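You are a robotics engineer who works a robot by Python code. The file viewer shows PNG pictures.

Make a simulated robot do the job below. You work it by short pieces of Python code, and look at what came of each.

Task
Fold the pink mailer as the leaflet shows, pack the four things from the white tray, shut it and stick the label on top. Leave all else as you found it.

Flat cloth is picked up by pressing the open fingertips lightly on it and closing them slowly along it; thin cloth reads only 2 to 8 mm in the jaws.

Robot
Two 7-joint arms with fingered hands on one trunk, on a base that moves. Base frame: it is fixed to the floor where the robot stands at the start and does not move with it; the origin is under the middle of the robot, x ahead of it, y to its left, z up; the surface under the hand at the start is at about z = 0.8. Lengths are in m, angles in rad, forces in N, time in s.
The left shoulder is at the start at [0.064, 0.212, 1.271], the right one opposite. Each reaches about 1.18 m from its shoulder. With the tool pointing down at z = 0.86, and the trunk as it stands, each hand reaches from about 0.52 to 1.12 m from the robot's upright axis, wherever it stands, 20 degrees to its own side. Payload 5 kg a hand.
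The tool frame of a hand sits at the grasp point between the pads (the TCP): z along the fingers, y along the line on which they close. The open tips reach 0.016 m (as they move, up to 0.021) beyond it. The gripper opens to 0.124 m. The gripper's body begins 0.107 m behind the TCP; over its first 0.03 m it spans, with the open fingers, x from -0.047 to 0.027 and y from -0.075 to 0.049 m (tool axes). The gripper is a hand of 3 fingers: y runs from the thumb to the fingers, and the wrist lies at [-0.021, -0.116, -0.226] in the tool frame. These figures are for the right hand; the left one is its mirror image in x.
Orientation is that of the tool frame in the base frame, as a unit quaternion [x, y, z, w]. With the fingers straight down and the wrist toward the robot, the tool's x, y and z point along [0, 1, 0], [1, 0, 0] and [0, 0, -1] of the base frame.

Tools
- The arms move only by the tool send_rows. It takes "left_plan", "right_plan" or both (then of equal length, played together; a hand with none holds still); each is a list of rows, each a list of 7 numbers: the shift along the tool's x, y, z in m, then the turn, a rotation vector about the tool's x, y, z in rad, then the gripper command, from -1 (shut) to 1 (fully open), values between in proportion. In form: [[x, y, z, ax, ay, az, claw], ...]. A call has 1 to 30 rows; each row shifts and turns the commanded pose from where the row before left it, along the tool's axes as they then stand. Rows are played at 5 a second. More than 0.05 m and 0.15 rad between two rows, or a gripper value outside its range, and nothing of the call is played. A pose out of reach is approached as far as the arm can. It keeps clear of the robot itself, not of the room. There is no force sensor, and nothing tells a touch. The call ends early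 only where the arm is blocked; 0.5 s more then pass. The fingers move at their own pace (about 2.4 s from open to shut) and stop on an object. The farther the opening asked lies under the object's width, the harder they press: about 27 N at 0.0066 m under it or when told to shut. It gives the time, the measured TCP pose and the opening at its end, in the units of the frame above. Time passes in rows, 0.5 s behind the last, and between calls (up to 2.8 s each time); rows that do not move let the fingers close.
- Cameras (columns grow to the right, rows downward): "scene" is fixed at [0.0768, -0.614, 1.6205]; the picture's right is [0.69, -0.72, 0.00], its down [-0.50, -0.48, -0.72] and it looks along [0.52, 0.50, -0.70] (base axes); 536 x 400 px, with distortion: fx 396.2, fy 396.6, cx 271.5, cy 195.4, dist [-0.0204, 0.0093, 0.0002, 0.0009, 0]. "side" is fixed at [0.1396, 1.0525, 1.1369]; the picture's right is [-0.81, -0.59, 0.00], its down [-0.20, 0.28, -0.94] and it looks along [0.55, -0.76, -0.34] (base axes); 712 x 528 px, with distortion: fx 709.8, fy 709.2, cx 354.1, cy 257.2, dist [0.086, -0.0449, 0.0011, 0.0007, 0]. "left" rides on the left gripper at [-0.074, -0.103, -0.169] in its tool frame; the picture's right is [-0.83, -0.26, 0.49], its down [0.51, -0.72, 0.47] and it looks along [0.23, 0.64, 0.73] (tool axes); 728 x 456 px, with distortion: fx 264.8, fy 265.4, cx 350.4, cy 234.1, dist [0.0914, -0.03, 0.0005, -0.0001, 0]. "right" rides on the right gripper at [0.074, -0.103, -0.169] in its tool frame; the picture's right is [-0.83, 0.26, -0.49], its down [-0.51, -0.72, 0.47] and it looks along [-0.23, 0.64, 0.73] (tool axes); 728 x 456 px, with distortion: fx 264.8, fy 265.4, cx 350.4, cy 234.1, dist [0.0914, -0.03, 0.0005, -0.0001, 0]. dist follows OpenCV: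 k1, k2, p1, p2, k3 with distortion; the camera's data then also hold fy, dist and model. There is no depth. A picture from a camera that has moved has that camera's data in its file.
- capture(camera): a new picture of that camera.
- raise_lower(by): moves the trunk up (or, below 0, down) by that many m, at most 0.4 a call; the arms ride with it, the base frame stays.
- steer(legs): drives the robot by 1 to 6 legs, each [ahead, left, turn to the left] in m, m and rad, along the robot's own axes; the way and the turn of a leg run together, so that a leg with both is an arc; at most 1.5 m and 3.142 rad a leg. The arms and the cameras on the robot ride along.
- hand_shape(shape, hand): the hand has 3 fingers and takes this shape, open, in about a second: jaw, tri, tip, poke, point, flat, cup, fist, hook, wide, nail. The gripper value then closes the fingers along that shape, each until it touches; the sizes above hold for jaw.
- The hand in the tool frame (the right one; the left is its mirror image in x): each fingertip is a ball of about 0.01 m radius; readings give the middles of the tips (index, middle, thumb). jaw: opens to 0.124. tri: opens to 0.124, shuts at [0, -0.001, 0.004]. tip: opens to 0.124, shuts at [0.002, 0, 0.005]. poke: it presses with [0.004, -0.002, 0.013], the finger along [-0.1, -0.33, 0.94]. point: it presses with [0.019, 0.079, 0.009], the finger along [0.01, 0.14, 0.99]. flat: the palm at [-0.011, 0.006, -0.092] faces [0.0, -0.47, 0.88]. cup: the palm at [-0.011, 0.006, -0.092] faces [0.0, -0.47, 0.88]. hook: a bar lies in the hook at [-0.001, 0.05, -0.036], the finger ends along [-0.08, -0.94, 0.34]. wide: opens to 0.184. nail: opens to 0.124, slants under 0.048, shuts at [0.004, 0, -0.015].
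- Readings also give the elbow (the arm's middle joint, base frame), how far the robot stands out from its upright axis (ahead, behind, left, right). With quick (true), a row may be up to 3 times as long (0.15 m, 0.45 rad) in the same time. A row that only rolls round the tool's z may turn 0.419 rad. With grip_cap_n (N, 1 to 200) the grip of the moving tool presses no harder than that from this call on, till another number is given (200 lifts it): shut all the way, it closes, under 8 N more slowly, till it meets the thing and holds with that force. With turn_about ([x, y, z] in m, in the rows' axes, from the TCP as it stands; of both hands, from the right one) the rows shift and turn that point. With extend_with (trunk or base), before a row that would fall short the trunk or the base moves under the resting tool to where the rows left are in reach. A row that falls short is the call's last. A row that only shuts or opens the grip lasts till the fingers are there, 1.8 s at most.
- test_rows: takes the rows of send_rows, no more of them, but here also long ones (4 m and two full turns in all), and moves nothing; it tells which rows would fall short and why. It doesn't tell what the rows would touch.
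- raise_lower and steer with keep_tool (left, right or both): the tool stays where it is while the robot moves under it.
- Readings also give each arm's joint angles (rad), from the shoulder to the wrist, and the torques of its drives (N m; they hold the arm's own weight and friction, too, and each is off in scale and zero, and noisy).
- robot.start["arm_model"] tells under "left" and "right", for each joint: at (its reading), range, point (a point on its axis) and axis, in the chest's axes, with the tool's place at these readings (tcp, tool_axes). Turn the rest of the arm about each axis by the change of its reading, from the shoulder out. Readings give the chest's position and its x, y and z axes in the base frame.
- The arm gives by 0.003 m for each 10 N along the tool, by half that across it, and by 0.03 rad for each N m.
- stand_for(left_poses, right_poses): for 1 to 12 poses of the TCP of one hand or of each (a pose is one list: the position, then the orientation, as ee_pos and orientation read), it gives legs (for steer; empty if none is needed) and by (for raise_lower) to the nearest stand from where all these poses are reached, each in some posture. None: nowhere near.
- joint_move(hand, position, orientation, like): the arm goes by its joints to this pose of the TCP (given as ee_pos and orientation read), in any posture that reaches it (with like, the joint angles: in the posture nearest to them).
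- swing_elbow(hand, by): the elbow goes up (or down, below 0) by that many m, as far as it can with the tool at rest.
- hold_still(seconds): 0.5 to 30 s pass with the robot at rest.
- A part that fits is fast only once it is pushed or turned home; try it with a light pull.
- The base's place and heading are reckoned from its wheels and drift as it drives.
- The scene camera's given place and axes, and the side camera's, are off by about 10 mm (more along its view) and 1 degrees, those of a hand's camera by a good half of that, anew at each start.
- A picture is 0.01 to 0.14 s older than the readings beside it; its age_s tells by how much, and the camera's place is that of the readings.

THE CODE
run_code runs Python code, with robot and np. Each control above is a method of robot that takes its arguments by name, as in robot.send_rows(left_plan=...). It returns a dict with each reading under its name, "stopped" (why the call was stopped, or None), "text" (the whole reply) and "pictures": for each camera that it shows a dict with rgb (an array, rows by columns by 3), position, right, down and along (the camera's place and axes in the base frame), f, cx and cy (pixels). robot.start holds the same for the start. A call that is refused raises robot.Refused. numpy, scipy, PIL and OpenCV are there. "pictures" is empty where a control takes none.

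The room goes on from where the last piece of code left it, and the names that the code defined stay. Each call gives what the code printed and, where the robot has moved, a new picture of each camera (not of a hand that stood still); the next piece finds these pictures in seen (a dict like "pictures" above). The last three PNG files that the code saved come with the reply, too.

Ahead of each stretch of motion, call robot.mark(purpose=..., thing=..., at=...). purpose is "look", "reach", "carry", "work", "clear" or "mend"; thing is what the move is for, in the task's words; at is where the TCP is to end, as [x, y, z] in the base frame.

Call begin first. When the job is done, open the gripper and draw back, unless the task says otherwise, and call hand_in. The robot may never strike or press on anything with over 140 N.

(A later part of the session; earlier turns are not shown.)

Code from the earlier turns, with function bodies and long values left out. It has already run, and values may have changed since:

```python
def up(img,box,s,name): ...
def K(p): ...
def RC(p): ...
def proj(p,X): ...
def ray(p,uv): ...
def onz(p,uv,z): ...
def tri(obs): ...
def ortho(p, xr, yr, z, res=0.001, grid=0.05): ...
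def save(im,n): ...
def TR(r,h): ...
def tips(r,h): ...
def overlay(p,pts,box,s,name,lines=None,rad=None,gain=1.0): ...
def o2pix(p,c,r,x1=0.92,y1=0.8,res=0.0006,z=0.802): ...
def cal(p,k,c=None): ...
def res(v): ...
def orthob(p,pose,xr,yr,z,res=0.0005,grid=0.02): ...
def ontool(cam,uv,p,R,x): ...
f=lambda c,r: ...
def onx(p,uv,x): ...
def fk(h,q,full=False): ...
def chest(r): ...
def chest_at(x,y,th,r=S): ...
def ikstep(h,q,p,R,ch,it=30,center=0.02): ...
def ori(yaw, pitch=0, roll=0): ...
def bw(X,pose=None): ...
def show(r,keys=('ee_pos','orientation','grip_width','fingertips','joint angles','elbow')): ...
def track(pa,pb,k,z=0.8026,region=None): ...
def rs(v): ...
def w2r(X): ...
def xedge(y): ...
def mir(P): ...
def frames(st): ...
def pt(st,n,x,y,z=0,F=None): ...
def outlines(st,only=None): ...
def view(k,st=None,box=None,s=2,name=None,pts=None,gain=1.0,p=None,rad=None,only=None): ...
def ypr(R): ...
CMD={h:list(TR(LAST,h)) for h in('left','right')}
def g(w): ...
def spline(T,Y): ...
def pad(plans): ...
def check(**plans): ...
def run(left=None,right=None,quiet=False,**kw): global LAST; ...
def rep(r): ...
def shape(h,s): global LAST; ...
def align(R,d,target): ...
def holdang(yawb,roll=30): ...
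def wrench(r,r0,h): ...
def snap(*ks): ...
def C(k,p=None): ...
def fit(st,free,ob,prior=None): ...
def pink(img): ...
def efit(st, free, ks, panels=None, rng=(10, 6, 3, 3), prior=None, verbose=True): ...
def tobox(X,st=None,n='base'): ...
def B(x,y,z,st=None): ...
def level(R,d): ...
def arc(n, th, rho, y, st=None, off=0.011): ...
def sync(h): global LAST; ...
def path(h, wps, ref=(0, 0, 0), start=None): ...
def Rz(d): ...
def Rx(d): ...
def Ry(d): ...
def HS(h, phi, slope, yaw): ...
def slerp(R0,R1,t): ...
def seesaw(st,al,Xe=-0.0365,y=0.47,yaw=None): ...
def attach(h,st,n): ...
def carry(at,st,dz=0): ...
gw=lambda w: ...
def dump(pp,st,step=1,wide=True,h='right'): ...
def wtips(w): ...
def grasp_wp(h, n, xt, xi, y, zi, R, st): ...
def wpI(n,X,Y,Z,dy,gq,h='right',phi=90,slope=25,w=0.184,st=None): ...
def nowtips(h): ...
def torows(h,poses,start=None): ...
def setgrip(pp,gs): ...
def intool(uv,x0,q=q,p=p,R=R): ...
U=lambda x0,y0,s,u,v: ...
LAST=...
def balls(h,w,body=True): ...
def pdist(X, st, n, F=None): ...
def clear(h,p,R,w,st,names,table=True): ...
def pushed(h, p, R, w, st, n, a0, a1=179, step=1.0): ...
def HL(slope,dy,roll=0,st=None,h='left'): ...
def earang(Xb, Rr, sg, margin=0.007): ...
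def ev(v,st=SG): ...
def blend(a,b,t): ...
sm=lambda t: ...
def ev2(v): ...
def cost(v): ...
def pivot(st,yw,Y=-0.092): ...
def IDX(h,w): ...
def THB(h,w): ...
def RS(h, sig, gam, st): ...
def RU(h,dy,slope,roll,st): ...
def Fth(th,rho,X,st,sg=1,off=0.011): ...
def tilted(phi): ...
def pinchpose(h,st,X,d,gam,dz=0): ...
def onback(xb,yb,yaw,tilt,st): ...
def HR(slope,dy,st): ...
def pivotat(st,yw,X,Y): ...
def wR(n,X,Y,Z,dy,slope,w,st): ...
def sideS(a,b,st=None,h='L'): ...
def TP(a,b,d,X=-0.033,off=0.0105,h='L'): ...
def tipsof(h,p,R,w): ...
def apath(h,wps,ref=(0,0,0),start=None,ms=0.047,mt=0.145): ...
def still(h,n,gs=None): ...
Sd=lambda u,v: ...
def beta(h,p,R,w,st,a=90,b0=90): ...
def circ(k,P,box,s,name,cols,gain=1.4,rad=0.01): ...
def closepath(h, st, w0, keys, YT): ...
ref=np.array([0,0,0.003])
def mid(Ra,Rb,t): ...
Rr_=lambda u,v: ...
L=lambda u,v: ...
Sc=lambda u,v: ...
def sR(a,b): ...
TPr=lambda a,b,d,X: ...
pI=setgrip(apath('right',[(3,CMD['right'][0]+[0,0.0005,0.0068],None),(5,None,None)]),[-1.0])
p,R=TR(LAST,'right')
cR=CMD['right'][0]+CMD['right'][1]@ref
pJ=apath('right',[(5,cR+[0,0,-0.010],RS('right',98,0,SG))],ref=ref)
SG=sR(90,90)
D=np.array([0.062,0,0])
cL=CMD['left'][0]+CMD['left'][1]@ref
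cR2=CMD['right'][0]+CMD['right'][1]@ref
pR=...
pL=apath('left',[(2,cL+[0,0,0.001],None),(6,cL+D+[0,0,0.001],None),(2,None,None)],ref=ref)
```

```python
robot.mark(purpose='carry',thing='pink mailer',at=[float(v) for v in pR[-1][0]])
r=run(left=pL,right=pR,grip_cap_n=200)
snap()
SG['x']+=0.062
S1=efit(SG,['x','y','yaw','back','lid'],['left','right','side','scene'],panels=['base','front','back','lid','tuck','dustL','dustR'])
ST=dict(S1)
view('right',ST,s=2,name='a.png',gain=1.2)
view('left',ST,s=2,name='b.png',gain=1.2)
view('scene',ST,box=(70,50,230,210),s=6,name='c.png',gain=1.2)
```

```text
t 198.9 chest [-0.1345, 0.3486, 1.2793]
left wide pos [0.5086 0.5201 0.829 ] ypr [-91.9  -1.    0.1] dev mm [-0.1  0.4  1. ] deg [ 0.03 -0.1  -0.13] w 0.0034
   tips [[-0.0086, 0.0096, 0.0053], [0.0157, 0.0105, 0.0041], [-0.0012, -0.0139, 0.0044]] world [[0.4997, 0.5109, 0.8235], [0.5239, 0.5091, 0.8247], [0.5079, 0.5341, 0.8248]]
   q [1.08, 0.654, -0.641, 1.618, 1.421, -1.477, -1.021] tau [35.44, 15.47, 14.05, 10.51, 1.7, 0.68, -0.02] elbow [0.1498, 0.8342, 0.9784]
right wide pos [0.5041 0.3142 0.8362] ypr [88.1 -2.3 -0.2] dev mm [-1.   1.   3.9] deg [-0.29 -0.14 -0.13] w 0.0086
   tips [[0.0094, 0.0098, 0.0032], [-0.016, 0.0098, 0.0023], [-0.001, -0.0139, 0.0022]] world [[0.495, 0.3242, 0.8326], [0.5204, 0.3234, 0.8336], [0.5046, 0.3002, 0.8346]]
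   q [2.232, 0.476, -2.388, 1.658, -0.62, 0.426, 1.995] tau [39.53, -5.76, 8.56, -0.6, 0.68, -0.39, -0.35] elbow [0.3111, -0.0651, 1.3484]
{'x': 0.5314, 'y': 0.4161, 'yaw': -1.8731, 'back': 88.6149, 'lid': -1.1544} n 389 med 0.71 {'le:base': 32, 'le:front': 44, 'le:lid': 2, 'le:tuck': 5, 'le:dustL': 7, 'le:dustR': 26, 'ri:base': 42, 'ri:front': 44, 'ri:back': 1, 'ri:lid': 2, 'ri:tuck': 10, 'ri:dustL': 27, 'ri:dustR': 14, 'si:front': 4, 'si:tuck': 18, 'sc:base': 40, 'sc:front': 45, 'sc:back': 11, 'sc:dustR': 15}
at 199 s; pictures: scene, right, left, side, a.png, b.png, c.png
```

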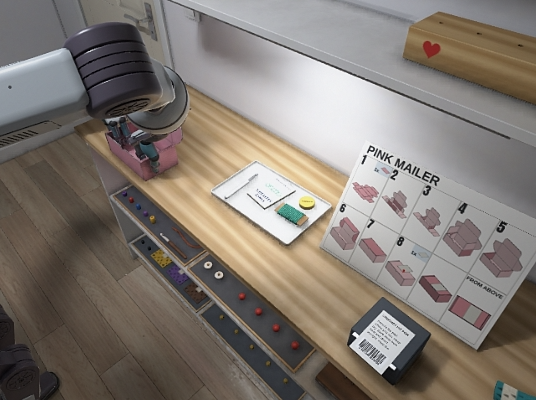

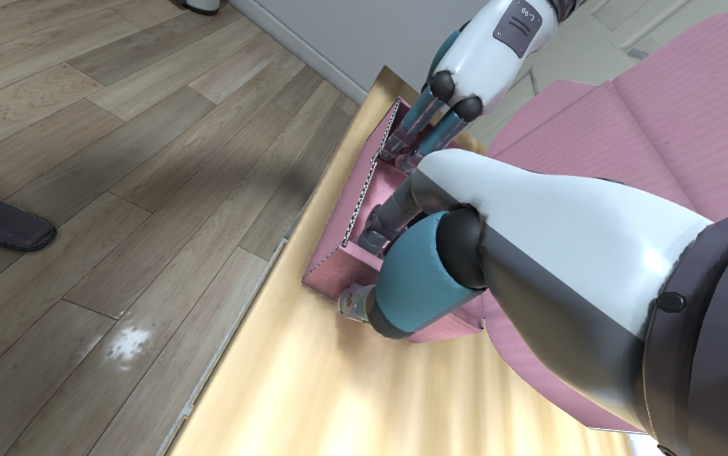

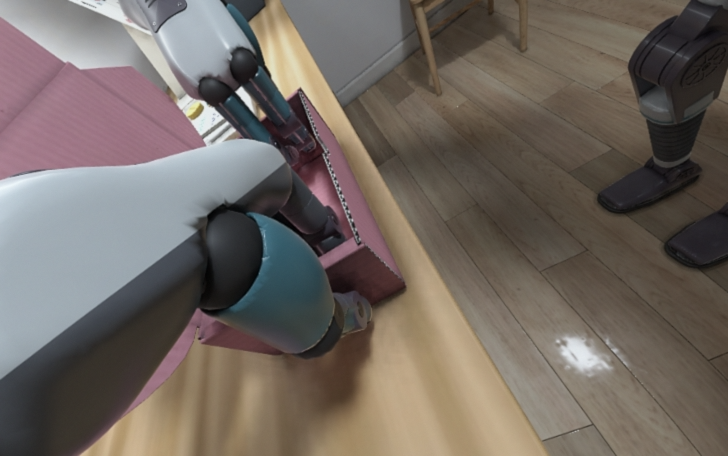

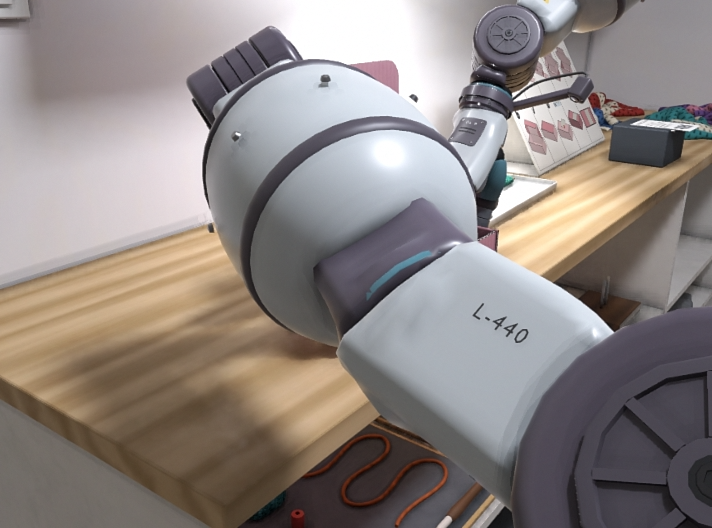

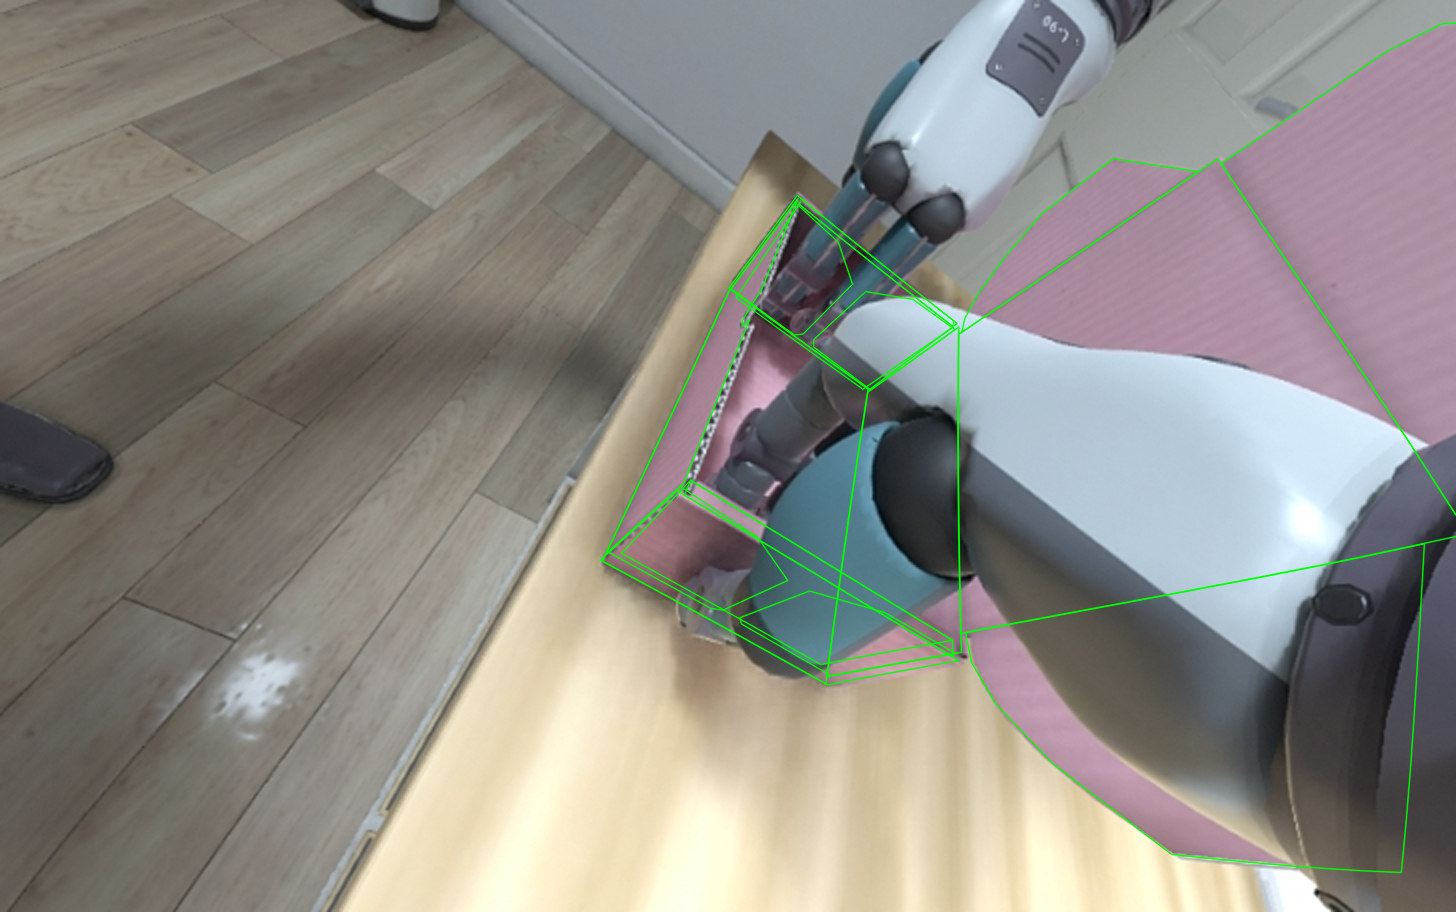

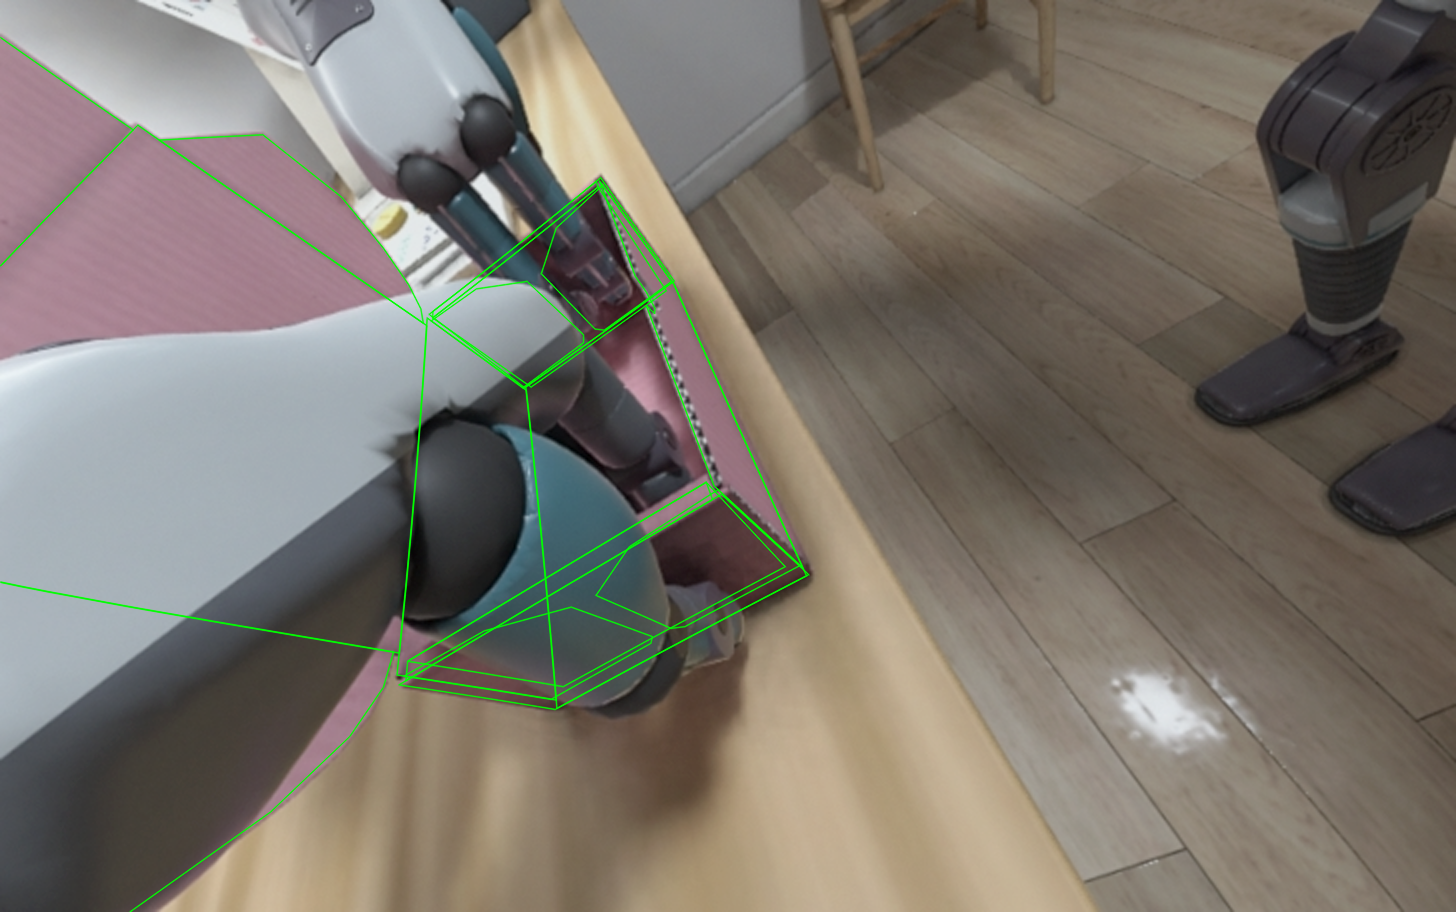

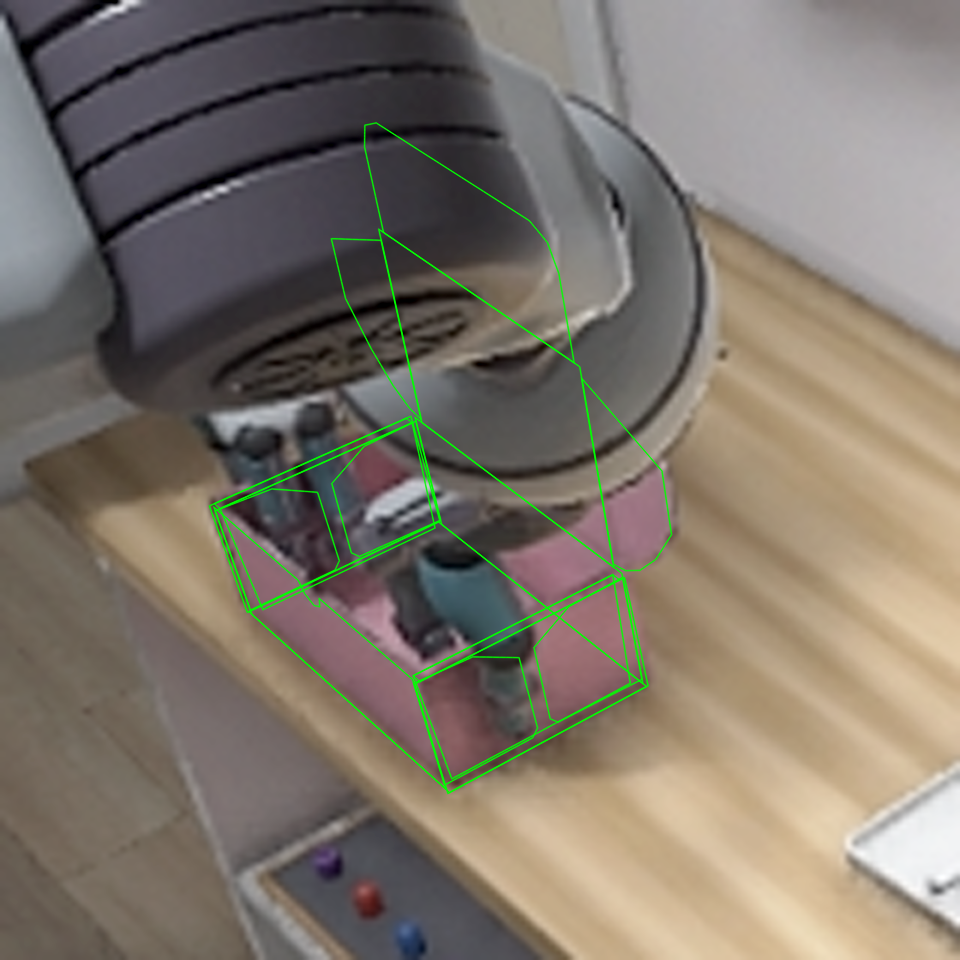

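```python
SG=dict(S1); SG.update(x=0.5305,y=0.4158); ST=dict(SG)
def flapplan(h,st,W=0.03,zf=0.1405,dy=15,slope=15):
    sg=1 if h=='left' else -1; Rf=HS(h,90,slope,st['yaw']-sg*dy)
    X0=tobox(pt(st,'lid',0.135+zf-0.0745,0)[None],st,'base')[0,0]
    P=lambda dX,Y:B(X0+dX,sg*Y,zf,st)
    return Rf,P
W=0.03; T3=THB('left',W); Rf,P=flapplan('left',SG,W)
R0=CMD['left'][1]; t0=CMD['left'][0]+R0@T3
wp=[(2,t0+[0,0,0.004],R0,gw(W)),(4,t0+[-0.003,0.006,0.075],mid(R0,Rf,0.06)),(5,B(0.0,0.188,0.13,SG),mid(R0,Rf,0.5)),(5,P(0.006,0.186),Rf),(3,P(0.019,0.158),Rf)]
pA=setgrip(apath('left',wp,ref=T3),[gw(W)])
for p,R,gr in pA:
    c=clear('left',p,R,W,SG,['sideL','spineL','innerL','dustL','lid','tuck','front','back']); k=sorted(c,key=lambda a:c[a][0])[:3]
    print(np.round(tobox((p+R@T3)[None],SG,'base')[0],3),[(a,c[a]) for a in k])
wp=[(2,P(0.004,0.149),Rf),(2,P(-0.018,0.139),Rf),(2,P(-0.032,0.117),Rf),(2,P(-0.037,0.090),Rf),(3,P(-0.034,0.060),Rf)]
pB=apath('left',wp,ref=T3,start=pA[-1]); a=0
for p,R,gr in pB:
    a,last=pushed('left',p,R,W,SG,'dustL',a); s=dict(SG); s['dustL']=a
    print(a,last,np.round(tobox(np.array([p+R@T3,p+R@IDX('left',W)]),SG,'base'),3).tolist(),clear('left',p,R,W,s,['lid','spineL','tuck']))
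check(left=pA+pB)
```

```text
[-0.025  0.129  0.025] [('sideL', (0.0098, 't2')), ('innerL', (0.0123, 'm2')), ('table', (0.0135, 'i2'))]
[-0.025  0.129  0.028] [('sideL', (0.0098, 't2')), ('innerL', (0.0123, 'm2')), ('front', (0.0159, 'i0'))]
[-0.026  0.129  0.039] [('sideL', (0.0103, 't2')), ('innerL', (0.0117, 'm2')), ('front', (0.0162, 'i2'))]
[-0.027  0.13   0.061] [('innerL', (0.0102, 'm2')), ('sideL', (0.0116, 't2')), ('spineL', (0.0139, 't2'))]
[-0.028  0.132  0.084] [('spineL', (0.0103, 'm2')), ('innerL', (0.0103, 'm2')), ('sideL', (0.0156, 't2'))]
[-0.028  0.135  0.099] [('spineL', (0.0186, 'm2')), ('innerL', (0.0186, 'm2')), ('sideL', (0.0226, 'm2'))]
[-0.028  0.139  0.106] [('spineL', (0.0231, 'm2')), ('innerL', (0.0231, 'm2')), ('sideL', (0.0257, 'm2'))]
[-0.025  0.147  0.112] [('spineL', (0.0282, 'm2')), ('innerL', (0.0282, 'm2')), ('sideL', (0.0289, 'm2'))]
[-0.021  0.158  0.117] [('dustL', (0.0296, 'm0')), ('lid', (0.0297, 'm0')), ('tuck', (0.0311, 'm0'))]
[-0.017  0.169  0.121] [('dustL', (0.0167, 'm0')), ('lid', (0.0216, 'm0')), ('tuck', (0.0281, 'm0'))]
[-0.011  0.178  0.124] [('dustL', (0.0041, 'm0')), ('lid', (0.0229, 'm0')), ('tuck', (0.0333, 'm0'))]
[-0.006  0.185  0.127] [('dustL', (-0.0075, 'm0')), ('lid', (0.034, 'm0')), ('tuck', (0.0433, 'm0'))]
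[-0.     0.188  0.129] [('dustL', (-0.0103, 'm1')), ('lid', (0.0442, 'm1')), ('tuck', (0.0536, 'm0'))]
[0.006 0.188 0.131] [('dustL', (-0.011, 'm1')), ('lid', (0.0492, 'i2')), ('tuck', (0.0601, 'i1'))]
[0.014 0.188 0.133] [('dustL', (-0.0101, 'm2')), ('lid', (0.0469, 'i2')), ('tuck', (0.0632, 'i1'))]
[0.023 0.188 0.134] [('dustL', (-0.0106, 'i2')), ('lid', (0.0473, 'i2')), ('tuck', (0.0657, 'i2'))]
[0.032 0.188 0.136] [('dustL', (-0.0065, 'i2')), ('lid', (0.0508, 'i2')), ('tuck', (0.0681, 'i2'))]
[0.041 0.188 0.137] [('dustL', (0.0061, 'i2')), ('lid', (0.0566, 'i2')), ('tuck', (0.0727, 'i2'))]
[0.05  0.188 0.138] [('dustL', (0.0179, 'i2')), ('lid', (0.0634, 'i2')), ('tuck', (0.0785, 'i2'))]
[0.059 0.187 0.139] [('dustL', (0.0161, 't2')), ('lid', (0.07, 'i2')), ('tuck', (0.0843, 'i2'))]
[0.066 0.187 0.14 ] [('dustL', (0.0144, 't2')), ('lid', (0.0754, 'i2')), ('tuck', (0.0891, 'i2'))]
[0.072 0.186 0.14 ] [('dustL', (0.0142, 't2')), ('lid', (0.0778, 't2')), ('sideL', (0.0917, 't2'))]
[0.078 0.179 0.14 ] [('dustL', (0.0097, 't2')), ('lid', (0.0713, 't2')), ('sideL', (0.0871, 't2'))]
[0.082 0.166 0.14 ] [('dustL', (0.0056, 't2')), ('lid', (0.0597, 't2')), ('sideL', (0.0794, 't2'))]
[0.085 0.158 0.14 ] [('dustL', (0.0072, 't2')), ('lid', (0.0524, 't2')), ('sideL', (0.075, 't2'))]
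0.0 None [[0.079, 0.154, 0.14], [0.126, 0.138, 0.148]] {'lid': (0.0471, 't2'), 'spineL': (0.072, 't2'), 'tuck': (0.0711, 't2'), 'table': (0.1147, 'm2')}
9.0 ('t2', [0.201, 0.148], 0.013) [[0.07, 0.149, 0.14], [0.118, 0.133, 0.148]] {'lid': (0.0407, 't2'), 'spineL': (0.0677, 't2'), 'tuck': (0.0667, 't2'), 'table': (0.1147, 'm2')}
23.0 ('t2', [0.201, 0.143], 0.018) [[0.059, 0.145, 0.14], [0.106, 0.128, 0.148]] {'lid': (0.0367, 't2'), 'spineL': (0.0644, 'm2'), 'tuck': (0.058, 'i2'), 'table': (0.1147, 'm2')}
38.0 ('t2', [0.2, 0.141], 0.02) [[0.048, 0.139, 0.14], [0.096, 0.123, 0.148]] {'lid': (0.0278, 'i2'), 'spineL': (0.0559, 'm2'), 'tuck': (0.0496, 'i2'), 'table': (0.1147, 'm2')}
56.0 ('t2', [0.2, 0.137], 0.024) [[0.04, 0.129, 0.14], [0.087, 0.113, 0.148]] {'lid': (0.0153, 'i2'), 'spineL': (0.0491, 'm2'), 'tuck': (0.0419, 'i2'), 'table': (0.1147, 'm2')}
76.0 ('t2', [0.2, 0.133], 0.028) [[0.034, 0.117, 0.14], [0.082, 0.101, 0.148]] {'lid': (0.0047, 'i2'), 'spineL': (0.0454, 'm2'), 'tuck': (0.0365, 'i2'), 'table': (0.1147, 'm2')}
99.0 ('t2', [0.2, 0.132], 0.029) [[0.031, 0.103, 0.14], [0.078, 0.087, 0.148]] {'lid': (0.0009, 'i2'), 'spineL': (0.0446, 'm2'), 'tuck': (0.0342, 'i2'), 'table': (0.1147, 'm2')}
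119.0 ('t2', [0.2, 0.133], 0.028) [[0.029, 0.09, 0.14], [0.077, 0.074, 0.148]] {'lid': (-0.0006, 'i2'), 'spineL': (0.0477, 'm2'), 'tuck': (0.0334, 'i2'), 'table': (0.1147, 'm2')}
134.0 ('t2', [0.2, 0.137], 0.024) [[0.03, 0.078, 0.14], [0.077, 0.061, 0.148]] {'lid': (0.0003, 'i2'), 'spineL': (0.0535, 'm2'), 'tuck': (0.0338, 'i2'), 'table': (0.1147, 'm2')}
145.0 ('t2', [0.2, 0.143], 0.018) [[0.031, 0.067, 0.14], [0.079, 0.05, 0.148]] {'lid': (0.0016, 'i2'), 'spineL': (0.0605, 'm2'), 'tuck': (0.0343, 'i2'), 'table': (0.1147, 'm2')}
151.0 ('t2', [0.2, 0.147], 0.014) [[0.032, 0.06, 0.14], [0.08, 0.044, 0.148]] {'lid': (0.0024, 'i2'), 'spineL': (0.0624, 't1'), 'tuck': (0.0346, 'i2'), 'table': (0.1147, 'm2')}
left rows 36 max step 0.023 turn 0.136 ik err 0.0000 margin 0.54 elbow [0.11 0.78 0.91] q [ 0.9   0.49 -0.26  1.44  1.78 -1.11  0.22]
every row is in reach
left fingertips at the last pose, as now bent (base frame): [[0.597, 0.461, 0.949], [0.6, 0.468, 0.927], [0.576, 0.472, 0.942]]
at 199 s; pictures: scene, side
```

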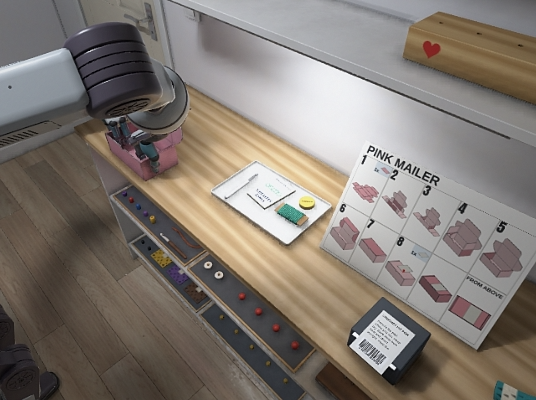

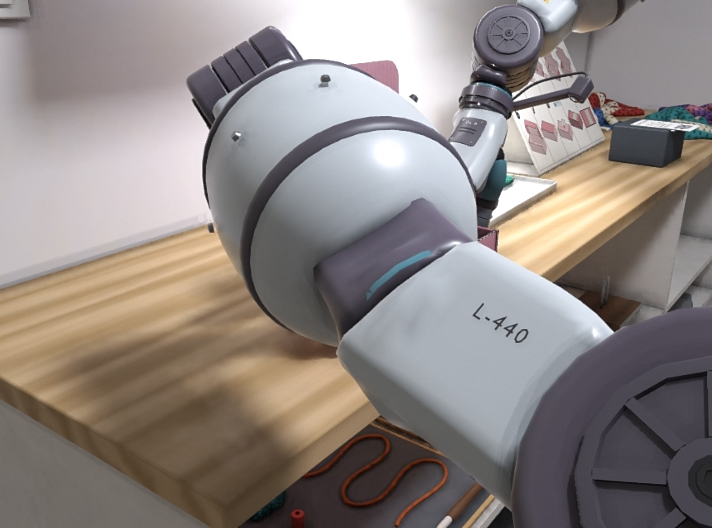

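```python
W=0.033; T3=THB('left',W); t0=CMD['left'][0]+R0@T3
wp=[(2,t0+[0,0,0.004],R0,gw(W)),(4,t0+[-0.003,0.008,0.075],mid(R0,Rf,0.08)),(5,B(-0.012,0.212,0.125,SG),mid(R0,Rf,0.48)),(5,P(-0.012,0.207),mid(R0,Rf,0.92)),(3,P(0.020,0.168),Rf)]
pA=setgrip(apath('left',wp,ref=T3),[gw(W)]); print(len(pA)); worst=1
for p,R,gr in pA:
    c=clear('left',p,R,W,SG,['sideL','spineL','innerL','dustL','lid','tuck','front','back']); k=sorted(c,key=lambda a:c[a][0])[:2]
    print(np.round(tobox((p+R@T3)[None],SG,'base')[0],3),[(a,c[a]) for a in k]); worst=min(worst,c[k[0]][0])
check(left=pA)
if worst>0.006:
    robot.mark(purpose='reach',thing='left dust flap of the pink mailer',at=[float(v) for v in pA[-1][0]])
    r=run(left=pA)
    snap()
    view('left',SG,s=2,name='a.png',gain=1.2)
    view('right',SG,box=(330,0,728,300),s=3,name='b.png',gain=1.2)
    view('side',SG,box=(200,0,560,400),s=3,name='c.png')
```

```text
22
[-0.025  0.13   0.025] [('sideL', (0.0113, 't2')), ('table', (0.0135, 'i2'))]
[-0.025  0.13   0.028] [('sideL', (0.0113, 't2')), ('innerL', (0.0138, 'm2'))]
[-0.026  0.131  0.039] [('sideL', (0.0119, 't2')), ('innerL', (0.013, 'm2'))]
[-0.027  0.132  0.061] [('innerL', (0.011, 'm2')), ('sideL', (0.0136, 't2'))]
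[-0.028  0.135  0.084] [('spineL', (0.0106, 'm2')), ('innerL', (0.0106, 'm2'))]
[-0.028  0.138  0.099] [('spineL', (0.0186, 'm2')), ('innerL', (0.0186, 'm2'))]
[-0.028  0.146  0.105] [('spineL', (0.0223, 'm2')), ('innerL', (0.0223, 'm2'))]
[-0.026  0.16   0.11 ] [('sideL', (0.0279, 'm2')), ('spineL', (0.0279, 'm2'))]
[-0.024  0.177  0.115] [('dustL', (0.0263, 'm0')), ('lid', (0.0321, 'm0'))]
[-0.02   0.194  0.118] [('dustL', (0.0152, 'm0')), ('lid', (0.0379, 'm0'))]
[-0.016  0.207  0.121] [('dustL', (0.0043, 'm0')), ('lid', (0.0526, 'm0'))]
[-0.012  0.212  0.124] [('dustL', (0.0017, 'm0')), ('lid', (0.0643, 'm0'))]
[-0.006  0.212  0.127] [('dustL', (0.0074, 'm1')), ('lid', (0.0707, 'm1'))]
[0.002 0.212 0.13 ] [('dustL', (0.0116, 'm2')), ('lid', (0.0704, 'i2'))]
[0.011 0.212 0.133] [('dustL', (0.0116, 'i2')), ('lid', (0.0693, 'i2'))]
[0.022 0.211 0.136] [('dustL', (0.0069, 'i2')), ('lid', (0.0705, 'i2'))]
[0.033 0.21  0.138] [('dustL', (0.0116, 'i2')), ('lid', (0.0739, 'i2'))]
[0.044 0.209 0.139] [('dustL', (0.0214, 'i2')), ('lid', (0.0785, 'i2'))]
[0.054 0.207 0.14 ] [('dustL', (0.0315, 'i2')), ('lid', (0.0833, 'i2'))]
[0.066 0.197 0.14 ] [('dustL', (0.0245, 't2')), ('lid', (0.0823, 'i2'))]
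[0.079 0.179 0.14 ] [('dustL', (0.0108, 't2')), ('lid', (0.0719, 't2'))]
[0.086 0.168 0.14 ] [('dustL', (0.0098, 't2')), ('lid', (0.0623, 't2'))]
left rows 22 max step 0.024 turn 0.140 ik err 0.0000 margin 0.54 elbow [0.16 0.81 0.97] q [ 1.08  0.58 -0.36  1.12  1.99 -1.21  0.01]
every row is in reach
left fingertips at the last pose, as now bent (base frame): [[0.657, 0.567, 0.95], [0.659, 0.573, 0.927], [0.635, 0.577, 0.943]]
at 199 s; pictures: scene, side
```

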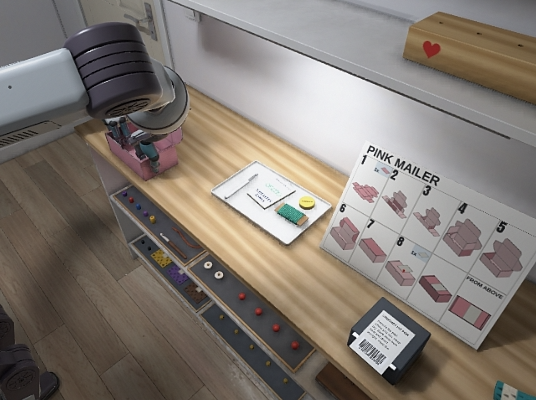

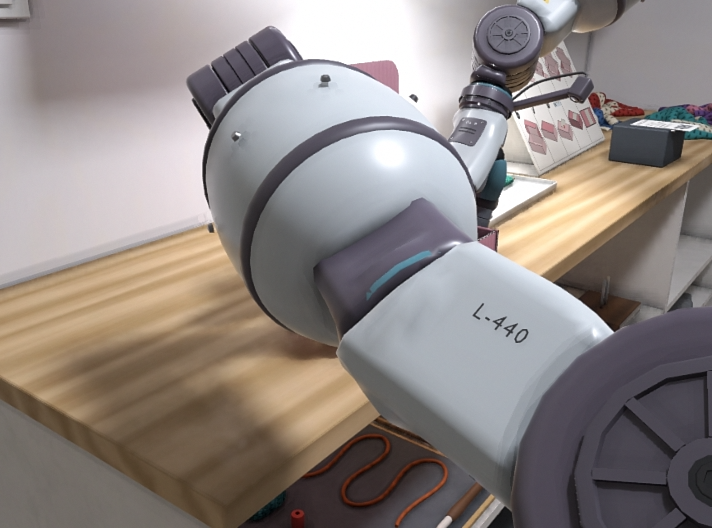

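```python
wp=[(2,t0+[0,0,0.004],R0,gw(W)),(4,t0+[-0.003,0.008,0.075],mid(R0,Rf,0.08)),(5,B(-0.022,0.220,0.125,SG),mid(R0,Rf,0.48)),(5,P(-0.014,0.213),mid(R0,Rf,0.92)),(3,P(0.021,0.170),Rf)]
pA=setgrip(apath('left',wp,ref=T3),[gw(W)]); print(len(pA)); worst=1
for p,R,gr in pA:
    c=clear('left',p,R,W,SG,['sideL','spineL','innerL','dustL','lid','tuck','front','back']); k=sorted(c,key=lambda a:c[a][0])[:2]; worst=min(worst,c[k[0]][0])
print(worst)
if worst>0.008:
    robot.mark(purpose='reach',thing='left dust flap of the pink mailer',at=[float(v) for v in pA[-1][0]])
    r=run(left=pA)
    snap()
    view('left',SG,s=2,name='a.png',gain=1.2)
    view('right',SG,box=(330,0,728,300),s=3,name='b.png',gain=1.2)
    view('side',SG,box=(200,0,560,400),s=3,name='c.png')
```

```text
22
0.0106
t 204.2 chest [-0.1343, 0.3485, 1.2792]
left wide pos [0.6494 0.5774 0.9428] ypr [-16.8  -0.1 -74.6] dev mm [-0.6 -0.9  0.9] deg [ 0.38 -0.1  -0.01] w 0.0327
   tips [[-0.0085, 0.0259, 0.0051], [0.0162, 0.0257, 0.0044], [0.0004, -0.0271, 0.0035]] world [[0.6721, 0.563, 0.9496], [0.674, 0.57, 0.926], [0.6225, 0.5821, 0.9415]]
   q [1.075, 0.559, -0.307, 1.112, 1.937, -1.237, 0.024] tau [38.56, 21.55, 10.9, 13.9, 1.77, 0.6, -0.03] elbow [0.1627, 0.8027, 0.9642]
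right wide pos [0.5043 0.3147 0.836 ] ypr [88.2 -2.3 -0. ] dev mm [-0.8  1.5  3.7] deg [-0.29 -0.03 -0.01] w 0.0092
   tips [[0.0086, 0.0098, 0.0026], [-0.0141, 0.01, 0.0017], [-0.0003, -0.0138, 0.0033]] world [[0.496, 0.3247, 0.833], [0.5187, 0.3242, 0.8339], [0.5042, 0.3008, 0.8333]]
   q [2.231, 0.476, -2.386, 1.656, -0.62, 0.428, 1.995] tau [39.71, -5.38, 8.54, -2.98, 0.47, 0.18, -0.47] elbow [0.3146, -0.063, 1.3476]
at 204 s; pictures: scene, left, side, a.png, b.png, c.png
```

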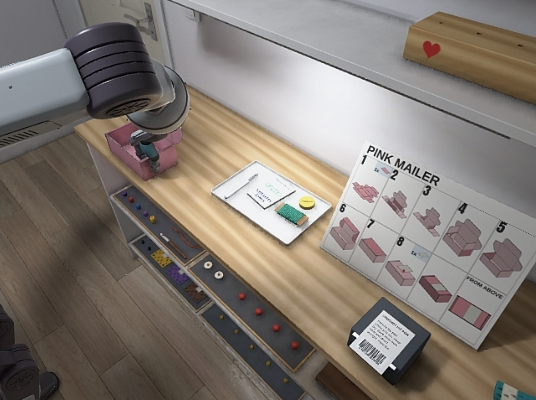

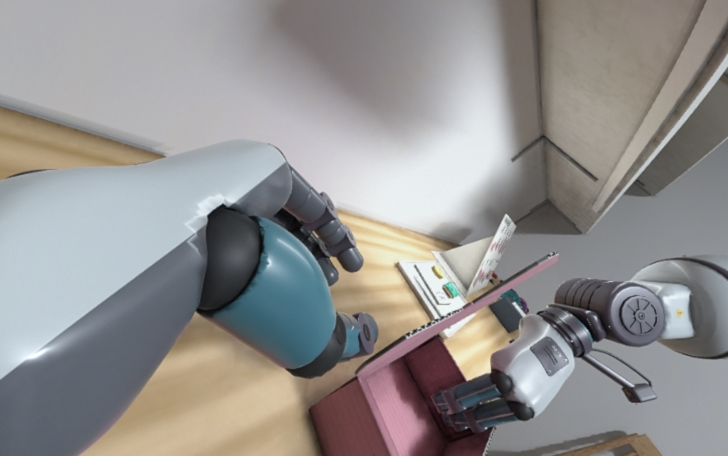

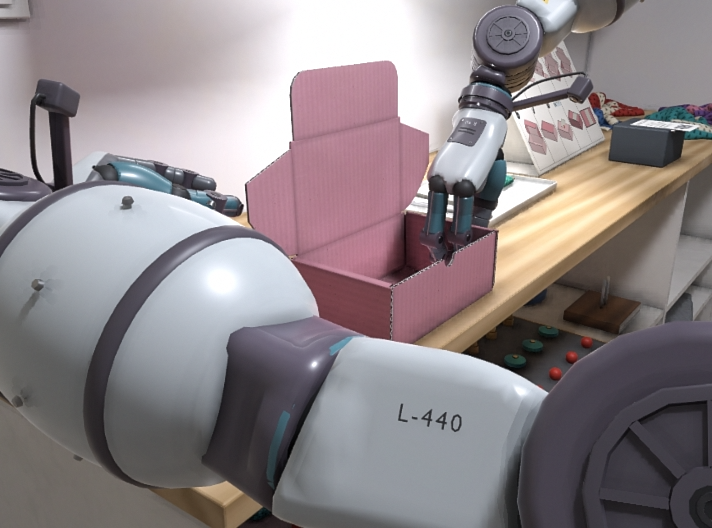

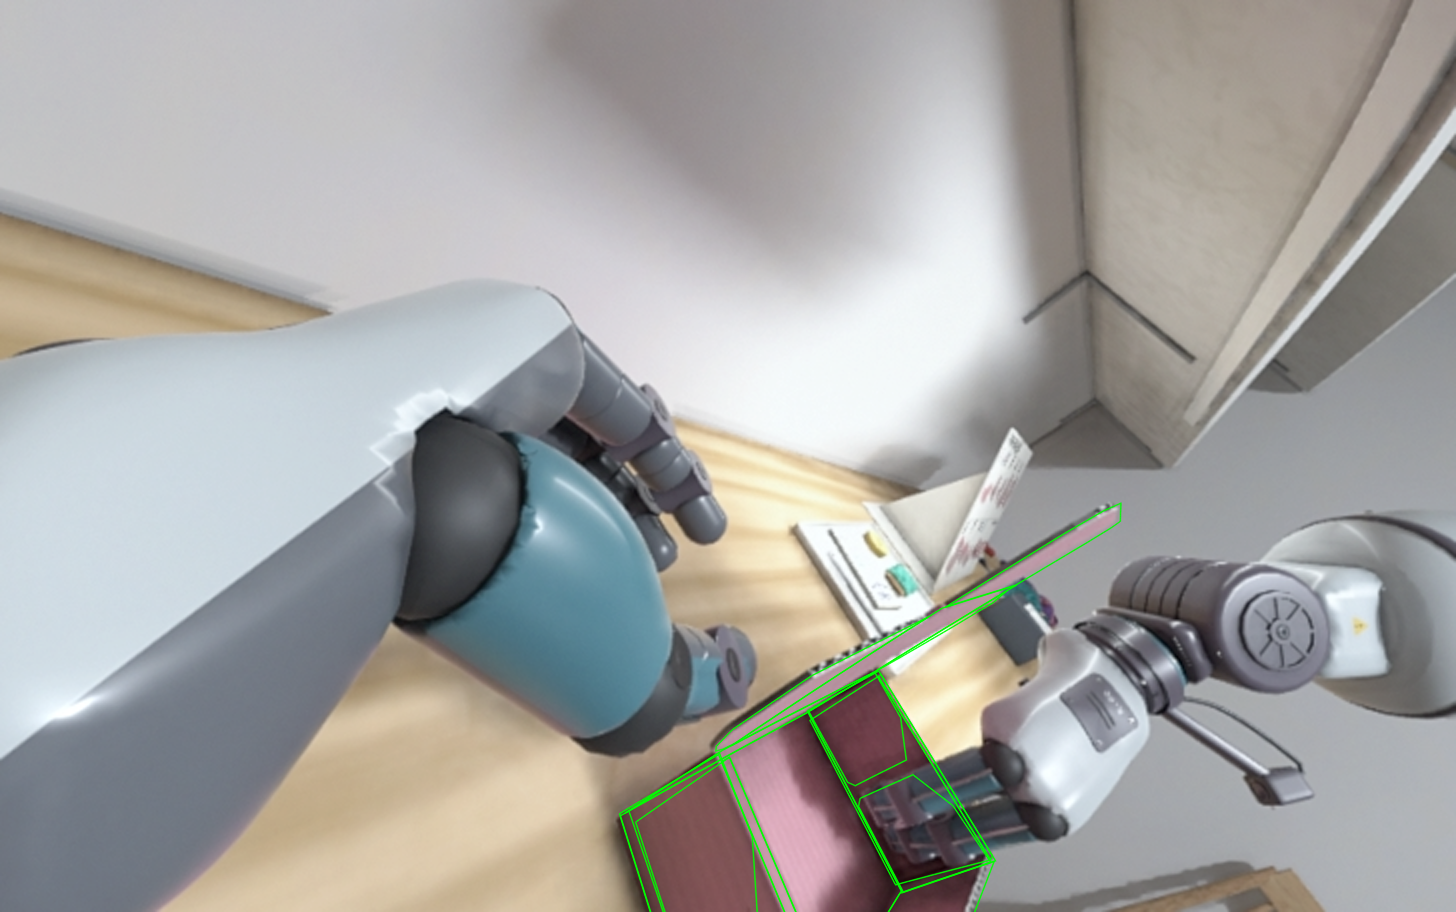

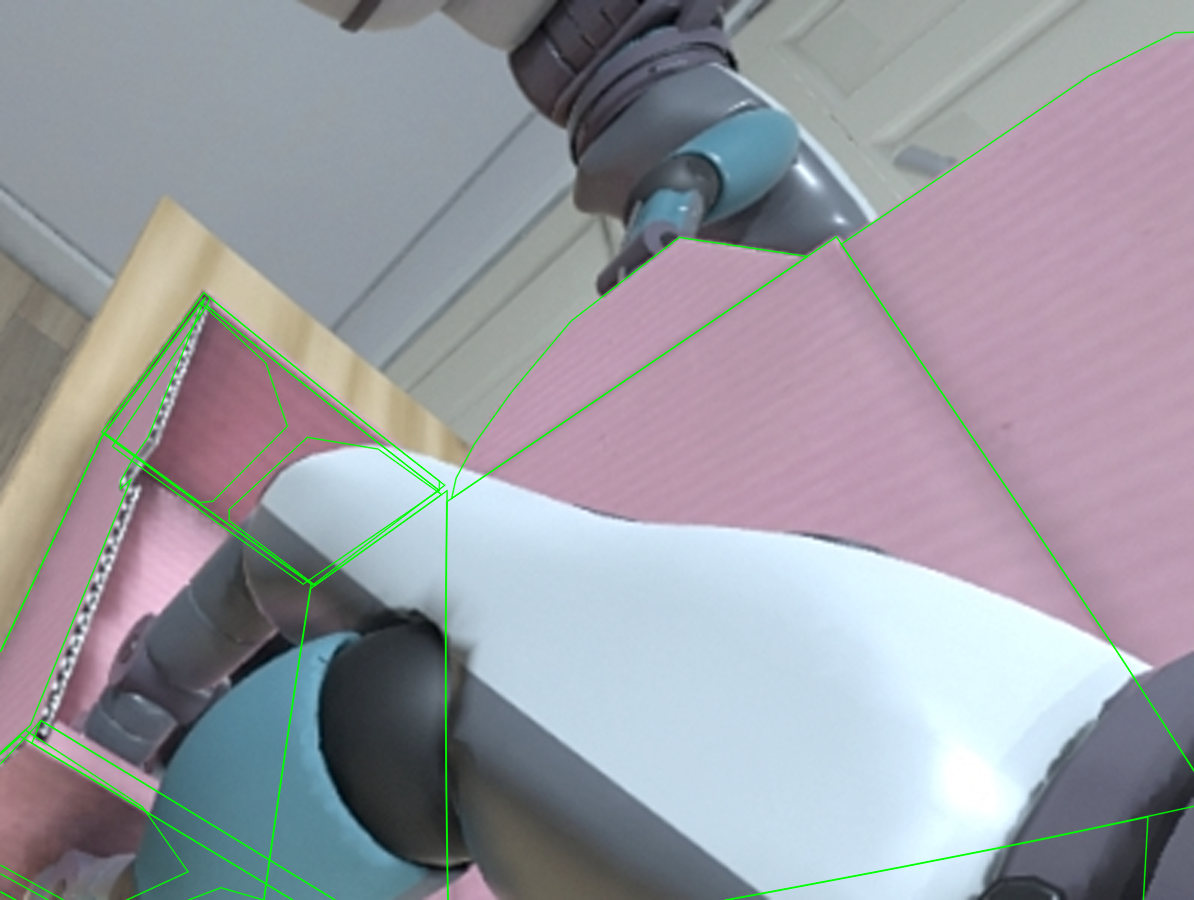

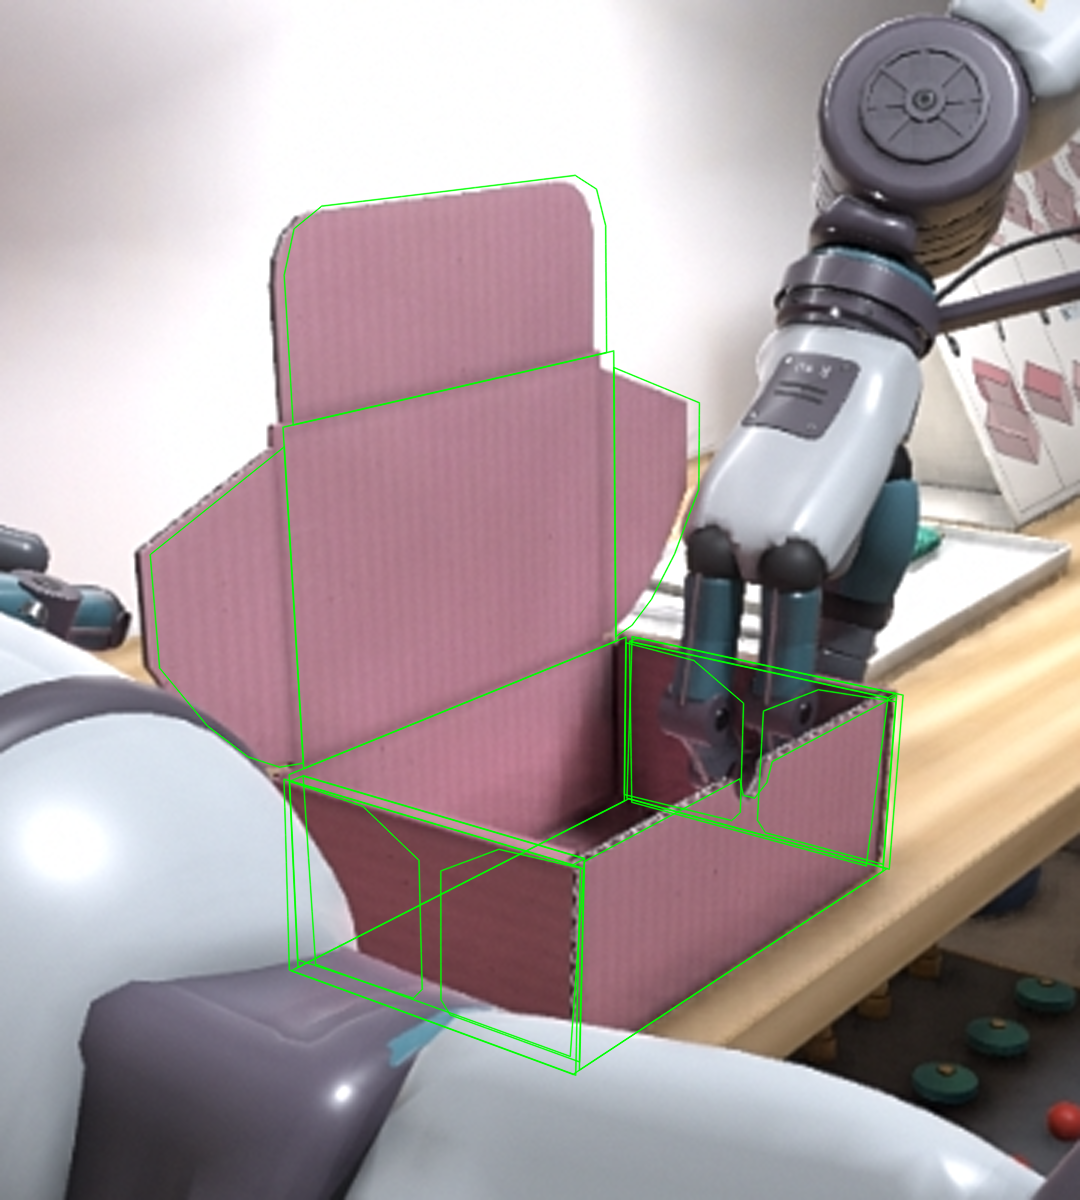

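```python
PLT=C('left')
wp=[(2,P(0.010,0.151),Rf),(2,P(-0.017,0.139),Rf),(2,P(-0.032,0.117),Rf),(2,P(-0.037,0.090),Rf),(3,P(-0.034,0.060),Rf)]
pB=apath('left',wp,ref=T3)
Rg=HS('left',90,15,SG['yaw']-4)
pC=setgrip(apath('left',[(4,P(-0.004,0.057),Rg),(4,None,None)],ref=ref,start=pB[-1]),[gw(0.008)])
check(left=pB+pC)
robot.mark(purpose='work',thing='left dust flap of the pink mailer',at=[float(v) for v in pC[-1][0]])
r=run(left=pB+pC)
snap()
ST=dict(SG); ST['dustL']=168
view('left',ST,s=2,name='a.png',gain=1.2)
view('right',ST,box=(330,0,728,300),s=3,name='b.png',gain=1.2)
view('side',ST,box=(200,0,560,400),s=3,name='c.png')
print(np.round(tobox(nowtips('left'),SG,'lid'),4).tolist())
```

```text
left rows 19 max step 0.015 turn 0.064 ik err 0.0000 margin 0.78 elbow [0.07 0.78 0.89] q [ 0.8   0.48 -0.21  1.58  1.62 -0.94  0.37]
every row is in reach
left fingertips at the last pose, as now bent (base frame): [[0.62, 0.464, 0.949], [0.621, 0.47, 0.925], [0.568, 0.473, 0.941]]
t 208.5 chest [-0.1343, 0.3487, 1.2794]
left wide pos [0.595  0.4734 0.9435] ypr [ -6.9   0.9 -74.9] dev mm [ 0.2 -0.2  1.7] deg [ 0.06 -0.25 -0.17] w 0.0078
   tips [[-0.0091, 0.0127, 0.0042], [0.0157, 0.0131, 0.0046], [0.0001, -0.0187, 0.004]] world [[0.6069, 0.4657, 0.9512], [0.6081, 0.4717, 0.9272], [0.576, 0.4716, 0.9423]]
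   q [0.836, 0.59, -0.342, 1.576, 1.745, -0.824, 0.344] tau [31.89, 20.17, 11.8, 13.98, 1.47, 0.88, -0.08] elbow [0.0778, 0.8158, 0.9135]
right wide pos [0.5042 0.3142 0.8344] ypr [88.4 -2.3 -0. ] dev mm [-0.9  1.   2.1] deg [-0.29 -0.02  0.22] w 0.0101
   tips [[0.0096, 0.0084, 0.003], [-0.0149, 0.0127, 0.0022], [-0.001, -0.0136, 0.0034]] world [[0.4948, 0.3227, 0.8311], [0.5194, 0.3264, 0.8317], [0.5048, 0.3005, 0.8315]]
   q [2.229, 0.476, -2.384, 1.656, -0.621, 0.431, 1.99] tau [38.89, -4.54, 7.77, -3.44, 0.2, -0.23, -0.31] elbow [0.3129, -0.0646, 1.3468]
[[0.2097, 0.0517, -0.0083], [0.1858, 0.0587, -0.0101], [0.2004, 0.0577, 0.0216]]
at 208 s; pictures: scene, left, side, a.png, b.png, c.png
```

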